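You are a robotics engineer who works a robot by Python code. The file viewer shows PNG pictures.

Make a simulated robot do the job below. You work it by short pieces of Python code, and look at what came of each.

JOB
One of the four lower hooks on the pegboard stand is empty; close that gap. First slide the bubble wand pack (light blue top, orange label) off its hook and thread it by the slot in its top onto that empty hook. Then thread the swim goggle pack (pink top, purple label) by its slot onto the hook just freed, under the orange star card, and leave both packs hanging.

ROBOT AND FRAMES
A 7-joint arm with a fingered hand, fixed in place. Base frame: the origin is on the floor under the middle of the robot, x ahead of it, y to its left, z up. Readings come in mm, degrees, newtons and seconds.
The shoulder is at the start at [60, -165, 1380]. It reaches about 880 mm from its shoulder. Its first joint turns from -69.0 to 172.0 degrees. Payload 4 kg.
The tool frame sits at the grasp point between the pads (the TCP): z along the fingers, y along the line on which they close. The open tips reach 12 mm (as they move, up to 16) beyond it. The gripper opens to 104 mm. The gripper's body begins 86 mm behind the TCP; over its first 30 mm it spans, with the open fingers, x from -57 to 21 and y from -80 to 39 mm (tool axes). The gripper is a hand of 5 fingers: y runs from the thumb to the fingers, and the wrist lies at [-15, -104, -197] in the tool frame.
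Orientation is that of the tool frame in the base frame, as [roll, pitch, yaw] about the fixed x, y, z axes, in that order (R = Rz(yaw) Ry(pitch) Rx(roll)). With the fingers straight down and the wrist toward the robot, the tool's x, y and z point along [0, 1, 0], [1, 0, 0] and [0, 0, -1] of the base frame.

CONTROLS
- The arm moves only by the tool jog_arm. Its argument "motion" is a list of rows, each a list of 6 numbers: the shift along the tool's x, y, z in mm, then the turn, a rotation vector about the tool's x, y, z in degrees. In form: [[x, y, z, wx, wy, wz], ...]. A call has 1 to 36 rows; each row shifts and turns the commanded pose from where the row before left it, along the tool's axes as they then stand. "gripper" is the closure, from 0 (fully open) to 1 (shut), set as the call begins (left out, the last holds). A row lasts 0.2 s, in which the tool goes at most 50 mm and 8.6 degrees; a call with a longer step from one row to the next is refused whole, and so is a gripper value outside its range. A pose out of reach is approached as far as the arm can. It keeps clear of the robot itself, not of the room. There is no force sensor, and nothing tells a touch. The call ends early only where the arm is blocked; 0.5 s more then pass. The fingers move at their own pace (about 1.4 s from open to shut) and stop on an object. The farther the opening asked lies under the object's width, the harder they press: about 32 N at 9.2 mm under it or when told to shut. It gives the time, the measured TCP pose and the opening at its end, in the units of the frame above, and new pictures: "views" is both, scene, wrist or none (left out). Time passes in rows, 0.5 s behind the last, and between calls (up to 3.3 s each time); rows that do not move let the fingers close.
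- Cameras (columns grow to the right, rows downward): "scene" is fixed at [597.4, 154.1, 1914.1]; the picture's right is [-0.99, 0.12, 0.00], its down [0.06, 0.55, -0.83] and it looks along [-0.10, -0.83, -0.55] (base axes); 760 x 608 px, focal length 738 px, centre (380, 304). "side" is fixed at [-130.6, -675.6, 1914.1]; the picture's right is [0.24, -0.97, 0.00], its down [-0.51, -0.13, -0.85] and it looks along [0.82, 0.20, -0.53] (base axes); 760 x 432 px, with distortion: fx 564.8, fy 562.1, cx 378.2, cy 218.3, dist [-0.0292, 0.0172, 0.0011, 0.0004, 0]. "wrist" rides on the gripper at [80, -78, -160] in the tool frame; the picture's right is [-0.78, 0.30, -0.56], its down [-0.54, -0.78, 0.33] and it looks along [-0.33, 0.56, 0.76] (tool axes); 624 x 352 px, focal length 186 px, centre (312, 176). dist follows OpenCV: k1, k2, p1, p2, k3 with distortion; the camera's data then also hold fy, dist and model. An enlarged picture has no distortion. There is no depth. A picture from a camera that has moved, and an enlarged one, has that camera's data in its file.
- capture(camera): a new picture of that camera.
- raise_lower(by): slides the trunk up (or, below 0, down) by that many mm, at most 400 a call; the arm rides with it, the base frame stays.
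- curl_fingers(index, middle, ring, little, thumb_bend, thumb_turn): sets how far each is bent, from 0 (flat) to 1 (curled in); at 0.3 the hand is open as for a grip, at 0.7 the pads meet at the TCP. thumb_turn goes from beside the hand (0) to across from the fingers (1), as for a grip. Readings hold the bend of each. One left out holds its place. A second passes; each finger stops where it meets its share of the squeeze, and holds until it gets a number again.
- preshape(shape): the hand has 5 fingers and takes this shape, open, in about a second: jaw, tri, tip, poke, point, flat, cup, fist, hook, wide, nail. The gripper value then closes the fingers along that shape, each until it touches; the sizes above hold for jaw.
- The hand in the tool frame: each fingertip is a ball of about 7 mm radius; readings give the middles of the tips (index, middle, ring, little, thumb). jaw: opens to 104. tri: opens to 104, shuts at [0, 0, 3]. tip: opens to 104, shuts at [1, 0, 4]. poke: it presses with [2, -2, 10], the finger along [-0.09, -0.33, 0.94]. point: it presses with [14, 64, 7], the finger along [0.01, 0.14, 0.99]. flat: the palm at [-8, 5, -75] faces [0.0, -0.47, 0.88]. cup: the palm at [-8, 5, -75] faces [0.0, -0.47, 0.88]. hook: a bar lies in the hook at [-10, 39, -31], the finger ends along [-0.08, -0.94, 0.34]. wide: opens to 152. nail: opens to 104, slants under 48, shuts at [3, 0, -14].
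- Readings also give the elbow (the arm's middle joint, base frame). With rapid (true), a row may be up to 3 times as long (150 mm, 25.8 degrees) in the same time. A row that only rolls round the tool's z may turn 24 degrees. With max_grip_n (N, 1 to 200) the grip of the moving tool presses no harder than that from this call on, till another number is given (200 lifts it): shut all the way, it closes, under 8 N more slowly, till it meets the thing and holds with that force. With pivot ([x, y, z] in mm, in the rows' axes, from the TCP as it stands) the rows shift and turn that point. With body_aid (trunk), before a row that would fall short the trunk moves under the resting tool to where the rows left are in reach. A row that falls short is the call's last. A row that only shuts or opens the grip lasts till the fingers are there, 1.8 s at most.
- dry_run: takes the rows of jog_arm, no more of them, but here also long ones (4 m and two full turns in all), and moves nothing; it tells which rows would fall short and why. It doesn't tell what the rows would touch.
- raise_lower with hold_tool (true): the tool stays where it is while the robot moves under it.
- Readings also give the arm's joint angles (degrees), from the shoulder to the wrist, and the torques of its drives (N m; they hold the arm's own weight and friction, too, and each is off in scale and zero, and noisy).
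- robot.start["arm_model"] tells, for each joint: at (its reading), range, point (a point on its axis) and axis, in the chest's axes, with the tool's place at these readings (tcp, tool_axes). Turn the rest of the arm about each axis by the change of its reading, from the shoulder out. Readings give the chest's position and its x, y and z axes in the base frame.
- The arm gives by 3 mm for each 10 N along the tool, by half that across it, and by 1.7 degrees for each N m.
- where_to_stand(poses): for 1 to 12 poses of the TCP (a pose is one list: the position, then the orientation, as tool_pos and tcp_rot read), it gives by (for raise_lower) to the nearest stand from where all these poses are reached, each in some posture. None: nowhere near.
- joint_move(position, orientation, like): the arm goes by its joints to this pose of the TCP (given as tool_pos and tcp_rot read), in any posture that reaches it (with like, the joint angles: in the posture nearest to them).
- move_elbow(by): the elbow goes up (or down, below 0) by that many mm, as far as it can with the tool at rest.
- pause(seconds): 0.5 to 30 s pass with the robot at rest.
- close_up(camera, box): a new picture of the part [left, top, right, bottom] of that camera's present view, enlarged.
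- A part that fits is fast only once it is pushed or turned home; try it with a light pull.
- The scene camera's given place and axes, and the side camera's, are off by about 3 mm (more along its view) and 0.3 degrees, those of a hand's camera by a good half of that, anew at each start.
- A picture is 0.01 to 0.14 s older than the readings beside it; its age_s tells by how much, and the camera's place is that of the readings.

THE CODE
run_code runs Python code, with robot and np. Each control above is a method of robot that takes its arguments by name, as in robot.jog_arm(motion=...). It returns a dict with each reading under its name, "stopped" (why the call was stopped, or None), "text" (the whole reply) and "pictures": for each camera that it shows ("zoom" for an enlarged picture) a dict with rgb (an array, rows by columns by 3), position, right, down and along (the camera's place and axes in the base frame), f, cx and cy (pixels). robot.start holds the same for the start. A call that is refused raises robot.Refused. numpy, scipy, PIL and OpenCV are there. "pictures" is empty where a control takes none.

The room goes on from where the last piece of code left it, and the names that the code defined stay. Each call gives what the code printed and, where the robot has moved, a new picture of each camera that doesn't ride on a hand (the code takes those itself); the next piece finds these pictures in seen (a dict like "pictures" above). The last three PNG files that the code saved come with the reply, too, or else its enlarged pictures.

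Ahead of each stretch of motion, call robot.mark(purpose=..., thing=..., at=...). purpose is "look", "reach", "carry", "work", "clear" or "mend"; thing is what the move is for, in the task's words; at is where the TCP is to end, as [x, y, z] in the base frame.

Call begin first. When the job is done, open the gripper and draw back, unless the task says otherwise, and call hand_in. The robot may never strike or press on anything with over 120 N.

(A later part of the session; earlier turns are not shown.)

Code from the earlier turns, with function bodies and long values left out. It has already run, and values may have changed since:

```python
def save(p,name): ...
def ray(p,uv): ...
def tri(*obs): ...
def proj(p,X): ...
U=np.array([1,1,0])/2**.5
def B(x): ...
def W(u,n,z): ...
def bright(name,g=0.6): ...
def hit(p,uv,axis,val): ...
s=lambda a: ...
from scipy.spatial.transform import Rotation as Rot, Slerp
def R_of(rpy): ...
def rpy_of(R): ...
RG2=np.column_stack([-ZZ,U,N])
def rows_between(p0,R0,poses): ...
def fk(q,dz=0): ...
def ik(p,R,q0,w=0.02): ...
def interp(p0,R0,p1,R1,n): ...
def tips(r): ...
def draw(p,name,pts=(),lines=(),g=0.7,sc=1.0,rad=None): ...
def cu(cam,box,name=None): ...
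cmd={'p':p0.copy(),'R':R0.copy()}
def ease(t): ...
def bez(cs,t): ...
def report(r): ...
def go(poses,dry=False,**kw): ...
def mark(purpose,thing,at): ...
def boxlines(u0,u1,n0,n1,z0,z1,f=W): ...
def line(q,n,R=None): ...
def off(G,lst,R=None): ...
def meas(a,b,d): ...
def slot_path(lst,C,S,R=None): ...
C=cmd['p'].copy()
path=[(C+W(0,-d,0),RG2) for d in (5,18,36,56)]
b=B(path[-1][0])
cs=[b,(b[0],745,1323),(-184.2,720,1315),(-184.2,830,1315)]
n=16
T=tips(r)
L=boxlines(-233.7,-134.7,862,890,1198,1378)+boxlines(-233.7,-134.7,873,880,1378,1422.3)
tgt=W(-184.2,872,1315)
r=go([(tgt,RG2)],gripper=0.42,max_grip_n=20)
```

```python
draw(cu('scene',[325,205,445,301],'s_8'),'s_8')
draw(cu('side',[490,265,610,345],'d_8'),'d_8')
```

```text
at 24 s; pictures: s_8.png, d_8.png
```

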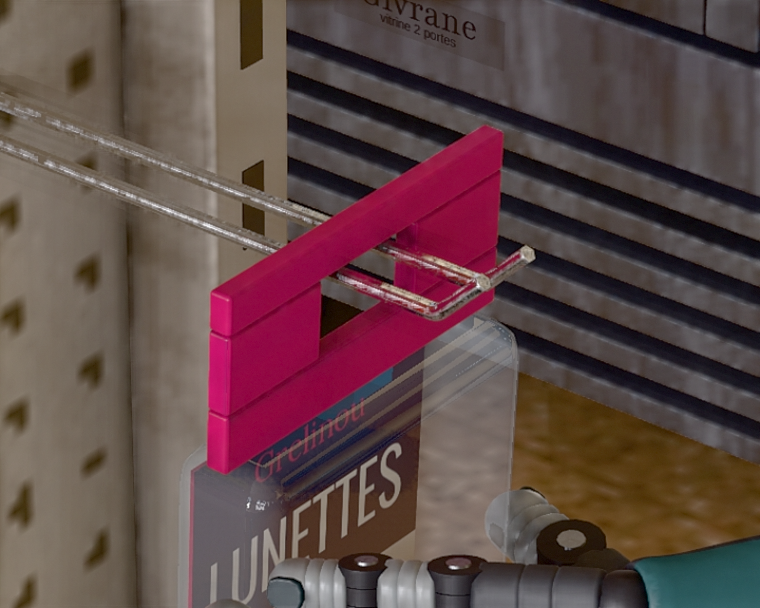

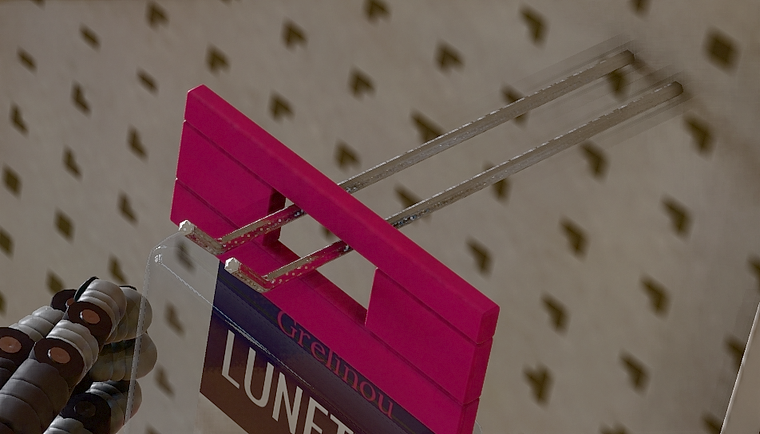

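```python
m=meas('s_8','d_8',{'topA':((230,298),(189,91)),'topB':((503,132),(483,313)),'botA':((226,474),(170,220)),'sAt':((321,281),(272,187)),'sAb':((319,356),(264,243)),'sBt':((418,220),(377,267)),'sBb':((415,292),(365,324)),'tipA':((483,283),(186,228)),'tipB':((528,254),(232,265))})
print(B(sum(m[k] for k in('sAt','sAb','sBt','sBb'))/4))
```

```text
topA [-136.4  871.5 1422.7] [0.9 0.9]
topB [-235.2  872.7 1422.1] [0.5 0.5]
botA [-136.   872.9 1378.2] [1. 1.]
sAt [-168.   872.  1412.9] [0.8 0.8]
sAb [-168.1  872.8 1393.8] [0.6 0.6]
sBt [-203.6  872.5 1412.8] [0.7 0.7]
sBb [-203.4  872.9 1394. ] [0.9 0.9]
tipA [-176.   833.8 1422.2] [0.7 0.7]
tipB [-192.1  833.7 1422.4] [0.7 0.7]
[-185.8  872.5 1403.4]
at 24 s; pictures: none, as the robot has not moved
```

```python
S=np.array([-185.8,876,1403.4]);C=cmd['p'].copy()
lst=[(-185.6,875.5,1405.8),(-185.2,873,1409),(-184.8,867,1410.4),(-184.4,860,1410.9),(-184.3,855,1411.2)]
path=slot_path(lst,C,S)
mark('carry','swim goggle pack',C+W(230.8,15,10))
r=go(path)
draw(cu('scene',[335,205,455,301],'s_9'),'s_9')
draw(cu('side',[480,265,600,345],'d_9'),'d_9')
```

```text
stopped None t 25.5 tcpB [-184.2  849.6 1323. ] cmdB [-182.7  851.  1322.8] rot err(tool) [-0.0, 0.05, 0.09] open 96.4
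 joints [-23.0, 62.3, 53.7, 79.8, 113.0, -32.3, -140.3] torq [3.54, 16.63, 6.03, 2.82, 0.73, 0.58, 0.02] elbowB [-322.1  348.4 1242.1] chest [1.1, -6.6, 1379.6]
 tips [[7.0, 57.0, 2.6], [-11.6, 55.3, 3.7], [-27.7, 55.0, -0.1], [-43.5, 50.0, -15.7], [-1.0, -57.3, 2.5]] bend [0.31, 0.33, 0.33, 0.37, 0.33, 0.98]
at 26 s; pictures: scene, side, s_9.png, d_9.png
```

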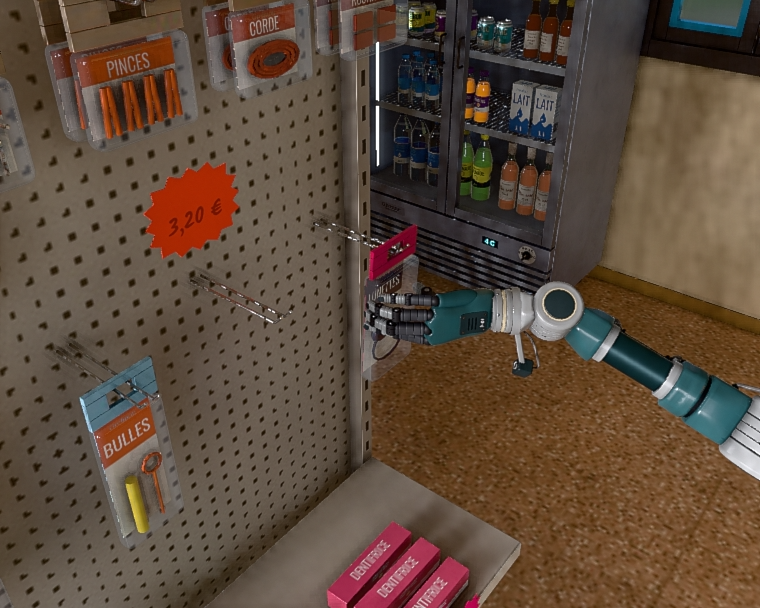

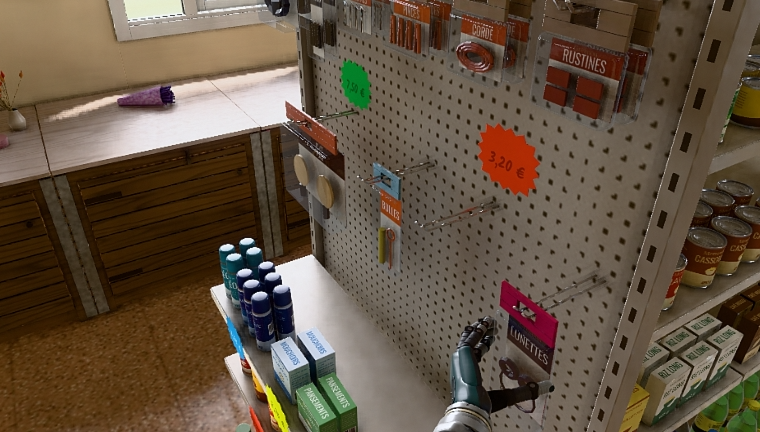

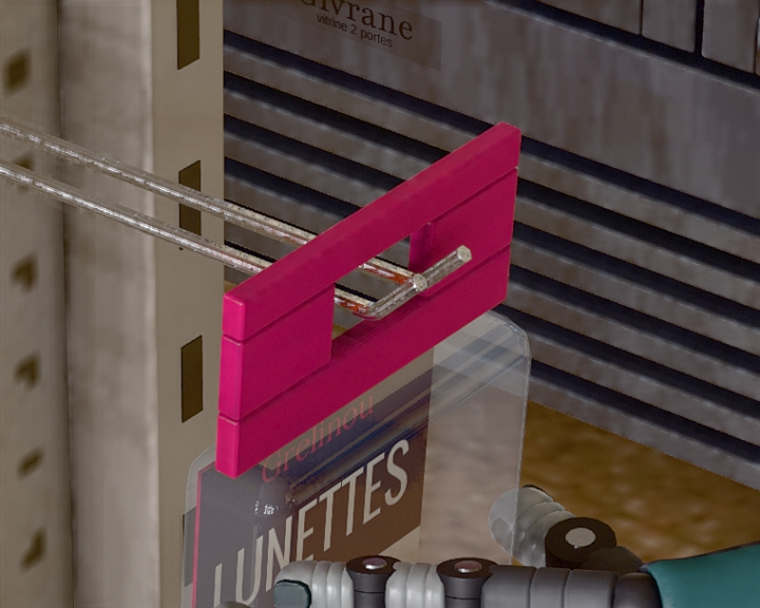

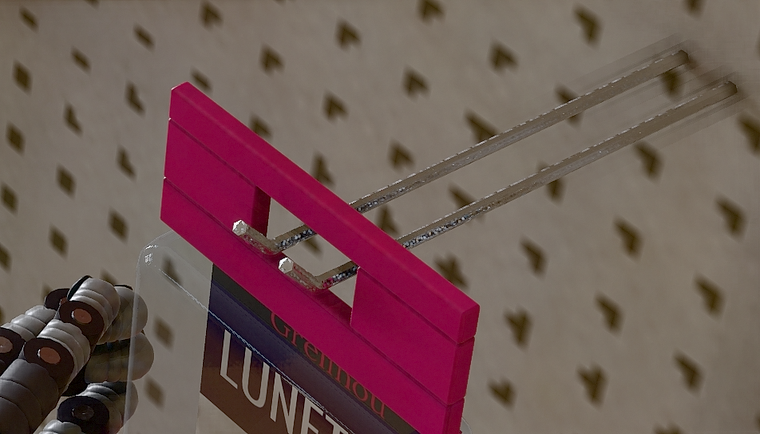

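```python
m=meas('s_9','d_9',{'topA':((244,301),(172,89)),'topB':((521,130),(463,311)),'botA':((236,479),(160,217)),'sAt':((335,283),(255,185)),'sAb':((331,359),(250,241)),'sBt':((433,220),(359,265)),'sBb':((429,292),(350,323))})
print(B(sum(m[k] for k in('sAt','sAb','sBt','sBb'))/4))
```

```text
topA [-133.9  848.2 1431.2] [0.9 0.9]
topB [-232.5  848.5 1431.8] [0.2 0.2]
botA [-133.6  850.8 1386.9] [0.6 0.6]
sAt [-165.4  848.7 1421.7] [0.7 0.7]
sAb [-165.6  849.9 1402.6] [0.4 0.4]
sBt [-200.9  849.  1422. ] [0.5 0.5]
sBb [-201.1  849.7 1403.3] [0.7 0.7]
[-183.2  849.3 1412.4]
at 26 s; pictures: none, as the robot has not moved
```

```python
S=np.array([-183.2,852.8,1412.4]);C=cmd['p'].copy()
arm=C-W(*S)
lst=[(-183.7,850,1412.7),(-184,846,1413.8),(-184,840,1416.4),(-184,834,1419),(-184,827,1420.5),(-184,818,1420.8)]
path=slot_path(lst,C,S)
cs=[lst[-1],(-184,770,1421),(45,760,1431),(45,816,1431.5)]
n=13
for k in range(1,n+1):
    t=k/n; t=0.6*t+0.4*ease(t)
    Q=Rot.from_rotvec(U*np.radians(3*ease(k/n))).as_matrix()
    path.append((W(*bez(cs,t))+Q@arm,Q@RG2))
go(path,dry=True)
r=go(path)
draw(cu('scene',[225,265,345,361],'s_10'),'s_10')
draw(cu('side',[365,185,485,260],'d_10'),'d_10')
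```

```text
19 max step 31.649443402321463 0.3454710969503871
every row is in reach
fingertips at the last pose, as now bent (base frame): [[646.0, -501.0, 1336.0], [646.0, -504.0, 1353.0], [643.0, -502.0, 1371.0], [629.0, -495.0, 1386.0], [565.0, -581.0, 1344.0]]
stopped None t 29.8 tcpB [  46.3  809.4 1342. ] cmdB [  45.5  809.5 1342.1] rot err(tool) [-0.1, -0.3, -0.05] open 94.1
 joints [0.7, 72.5, 13.1, 101.7, 34.3, -24.1, -50.0] torq [6.91, 15.11, 7.25, 1.2, -0.17, 0.8, 0.05] elbowB [-289.3  403.6 1280.7] chest [3.0, -5.1, 1380.7]
 tips [[6.2, 56.1, 2.7], [-11.6, 55.3, 3.7], [-27.3, 55.6, 1.3], [-43.5, 50.0, -15.7], [0.5, -55.8, 1.9]] bend [0.33, 0.33, 0.34, 0.37, 0.34, 0.98]
at 30 s; pictures: scene, side, s_10.png, d_10.png
```

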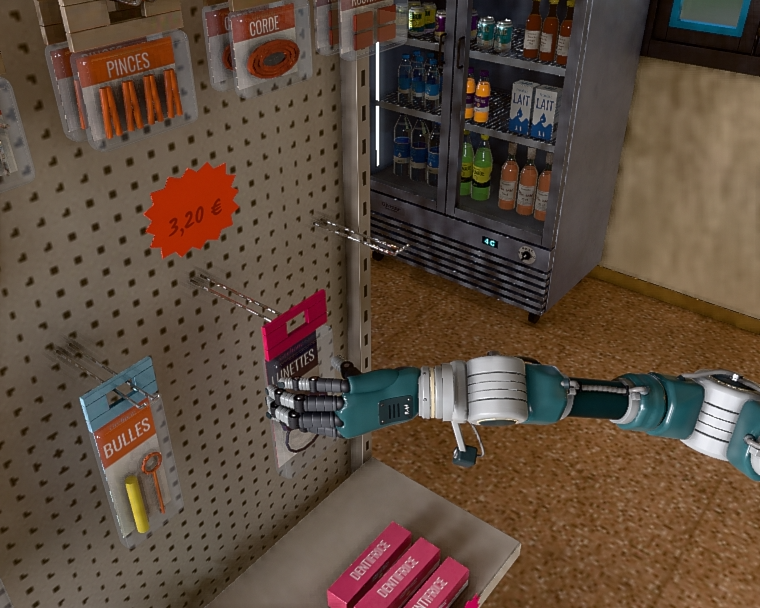

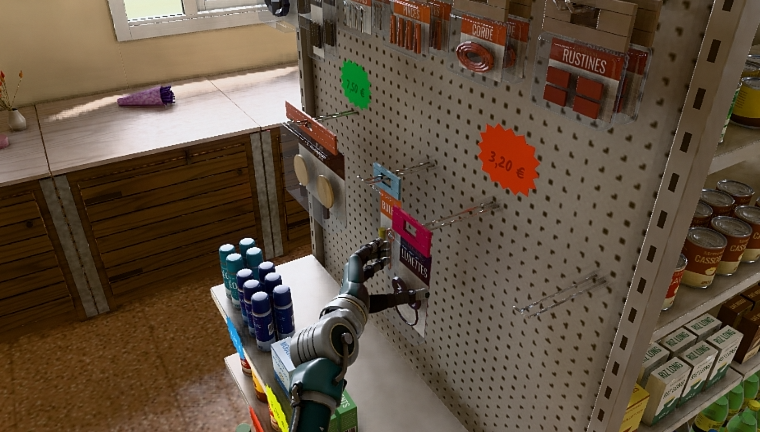

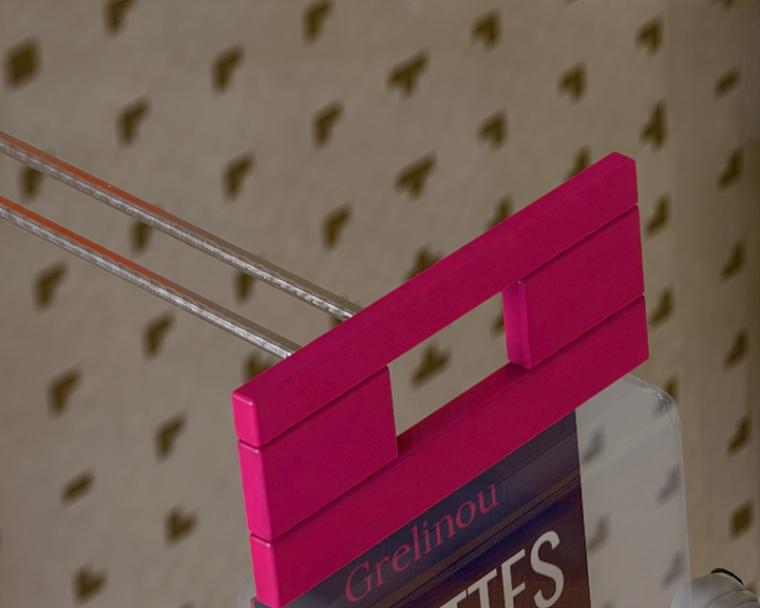

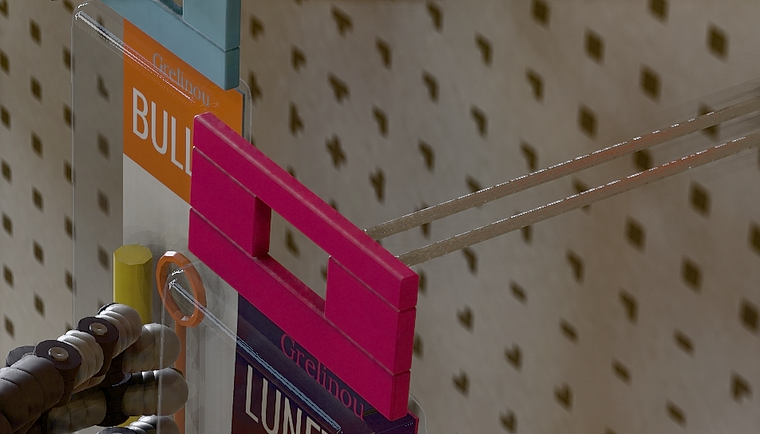

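```python
m=meas('s_10','d_10',{'topA':((254,402),(194,118)),'topB':((635,161),(403,279)),'botB':((649,357),(391,421)),'sAt':((389,366),(254,196)),'sAb':((398,454),(251,254)),'sBt':((524,278),(330,256)),'sBb':((532,368),(325,315))})
print(B(sum(m[k] for k in('sAt','sAb','sBt','sBb'))/4))
```

```text
topA [  94.4  816.1 1448.3] [1.6 1.6]
topB [  -4.4  817.3 1448.4] [0.8 0.8]
botB [  -4.7  816.1 1404. ] [1.3 1.3]
sAt [  62.9  815.7 1439. ] [1.3 1.3]
sAb [  62.9  815.3 1420. ] [1.3 1.3]
sBt [  27.1  816.5 1438.7] [1.2 1.2]
sBb [  27.4  815.8 1419.4] [1. 1.]
[  45.1  815.8 1429.3]
at 30 s; pictures: none, as the robot has not moved
```

```python
S=np.array([45.1,819.2,1429.3]);C=cmd['p'].copy()
lst=[(45.2,821.5,1430.3),(45.3,825.5,1430.8),(45.4,830,1430.6),(45.5,835,1429.1),(45.5,840,1426.7),(45.5,846,1424.1),(45.5,853,1422),(45.5,863,1421),(45.5,875,1420.5),(45.5,885,1419.4),(45.5,890,1417),(45.5,891,1414.5),(45.5,891,1413.4)]
path=slot_path(lst,C,S)
mark('carry','swim goggle pack',path[-1][0])
r=go(path)
draw(cu('scene',[185,255,315,359],'s_11'),'s_11')
draw(cu('side',[395,180,515,255],'d_11'),'d_11')
```

```text
stopped None t 33.1 tcpB [  45.7  879.1 1326. ] cmdB [  45.9  881.3 1326.2] rot err(tool) [0.0, -0.1, -0.07] open 94.2
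 joints [29.4, 74.8, -18.9, 83.5, 46.4, -13.4, -60.0] torq [8.36, 13.38, 7.63, 1.33, -0.17, 0.79, 0.07] elbowB [-261.6  432.5 1307.6] chest [3.3, -5.3, 1380.7]
 tips [[6.2, 56.1, 2.7], [-11.6, 55.3, 3.7], [-26.3, 54.8, 0.2], [-43.5, 50.0, -15.7], [0.5, -55.8, 1.9]] bend [0.33, 0.33, 0.33, 0.37, 0.34, 0.98]
at 33 s; pictures: scene, side, s_11.png, d_11.png
```

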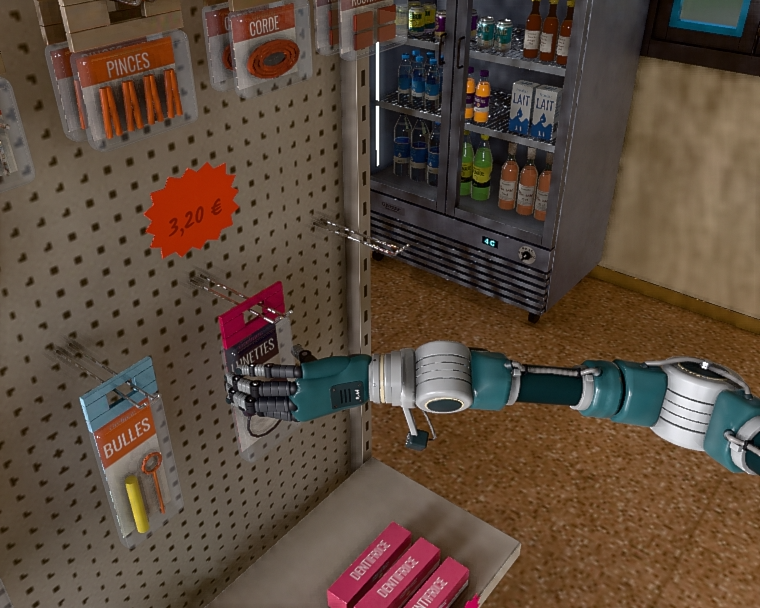

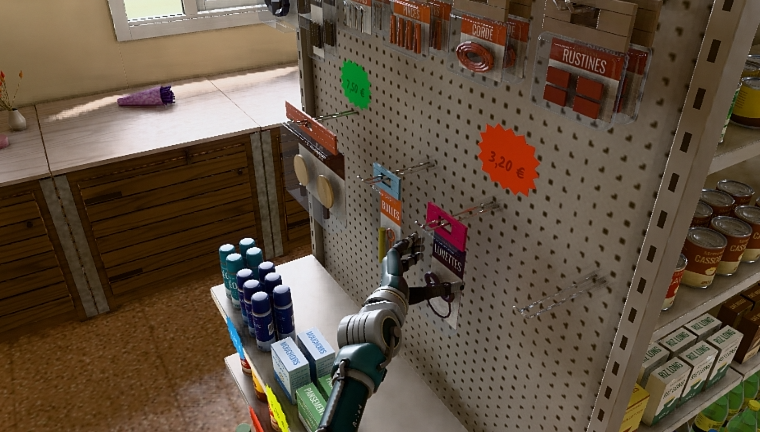

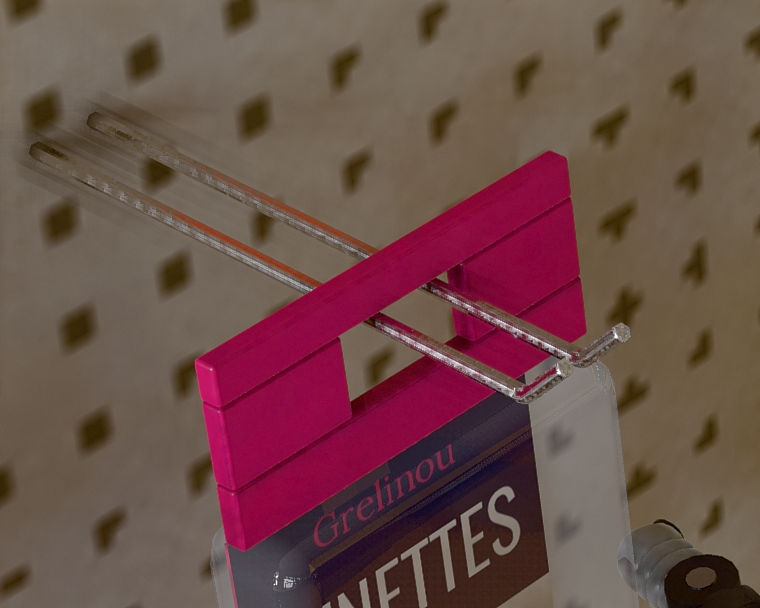

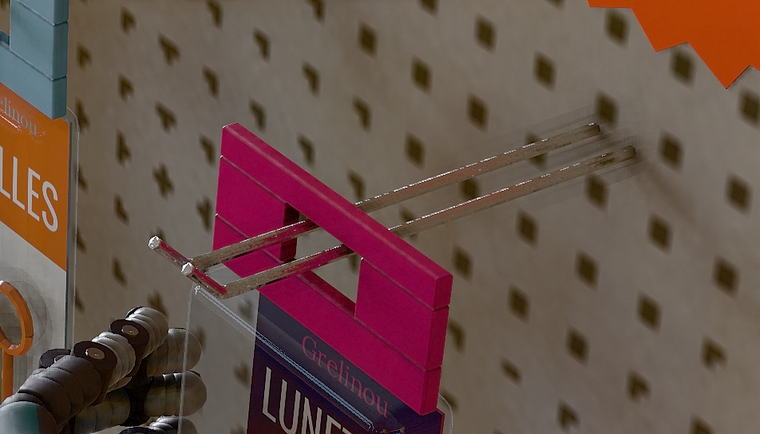

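```python
end=cmd['p']+W(0,-180,0)
mark('clear','swim goggle pack',end)
hold=[(cmd['p'].copy(),cmd['R'])]*3
r=go(hold+line(end,9),gripper=0)
draw(cu('scene',[50,255,350,555],'s_12'),'s_12')
draw(cu('side',[345,145,525,255],'d_12'),'d_12')
```

```text
stopped None t 37.8 tcpB [  44.4  699.  1325.4] cmdB [  45.9  701.3 1326.2] rot err(tool) [0.0, -0.1, -0.07] open 152.1
 joints [-16.9, 60.1, 31.6, 124.8, 25.4, -37.3, -47.6] torq [4.84, 12.2, 5.69, 1.67, -0.4, 0.68, 0.08] elbowB [-306.8  349.8 1224.5] chest [1.9, -6.2, 1380.7]
 tips [[6.1, 81.7, -15.2], [-10.6, 83.1, -12.8], [-27.9, 83.7, -17.7], [-45.5, 77.7, -37.8], [-0.2, -82.3, -15.4]] bend [0.14, 0.16, 0.12, 0.0, 0.0, 1.0]
at 38 s; pictures: scene, side, s_12.png, d_12.png
```

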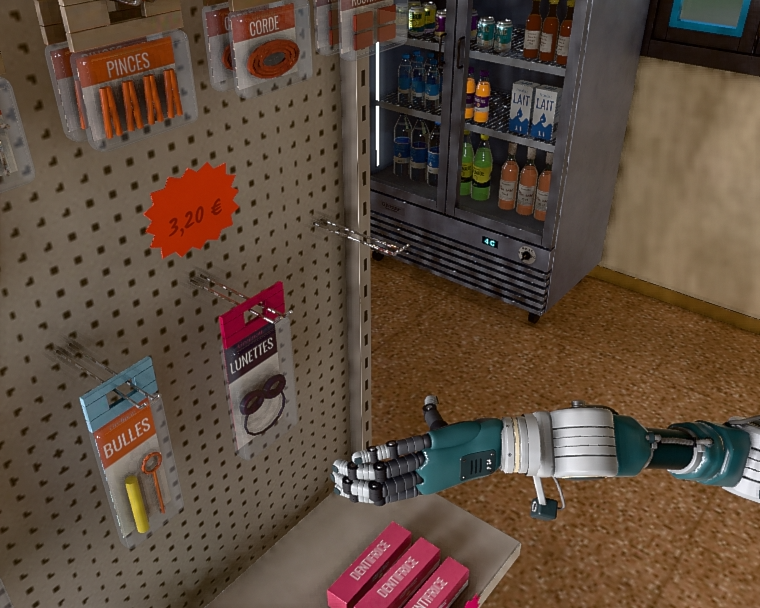

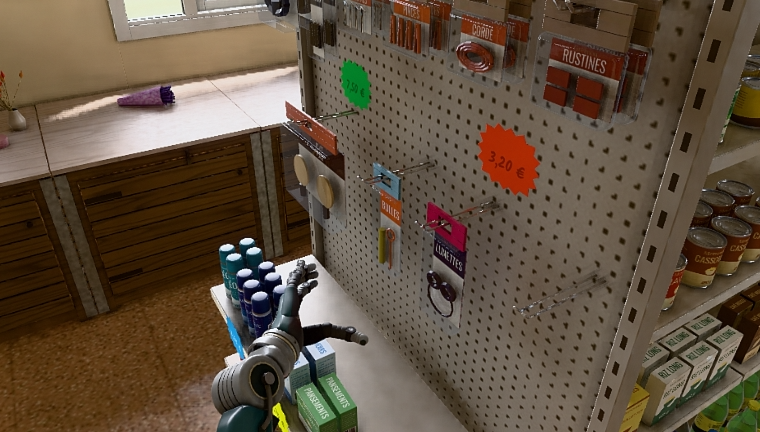

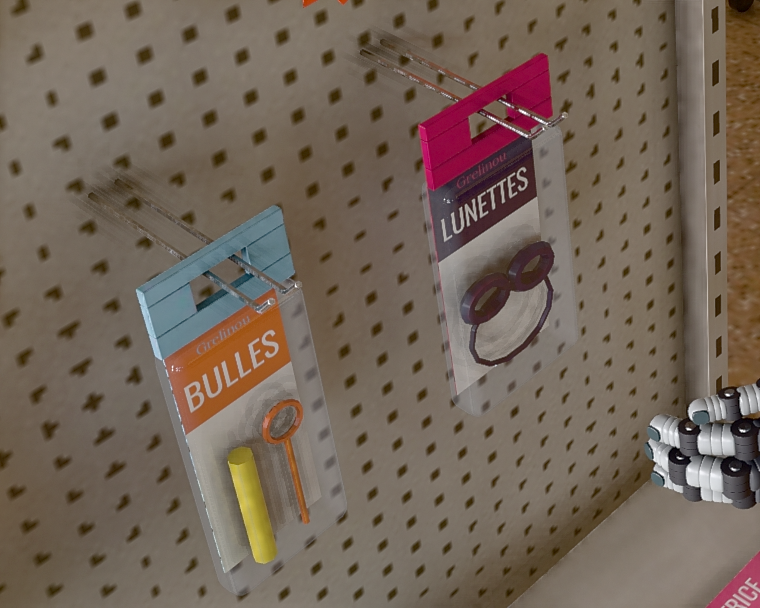

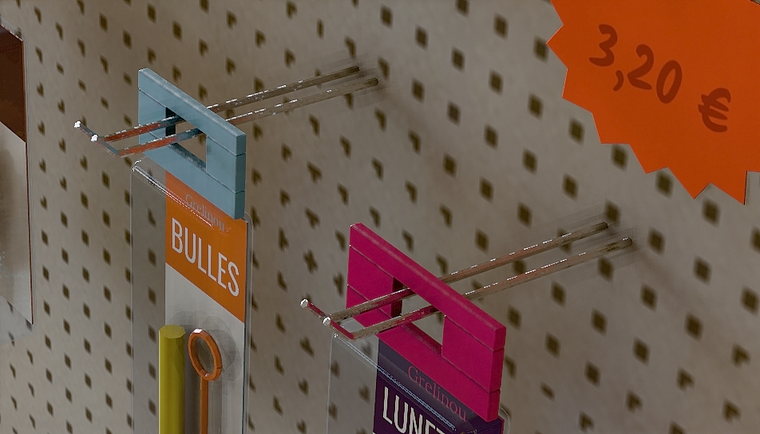

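Request:
hand_in()

```text
Handed in.
```

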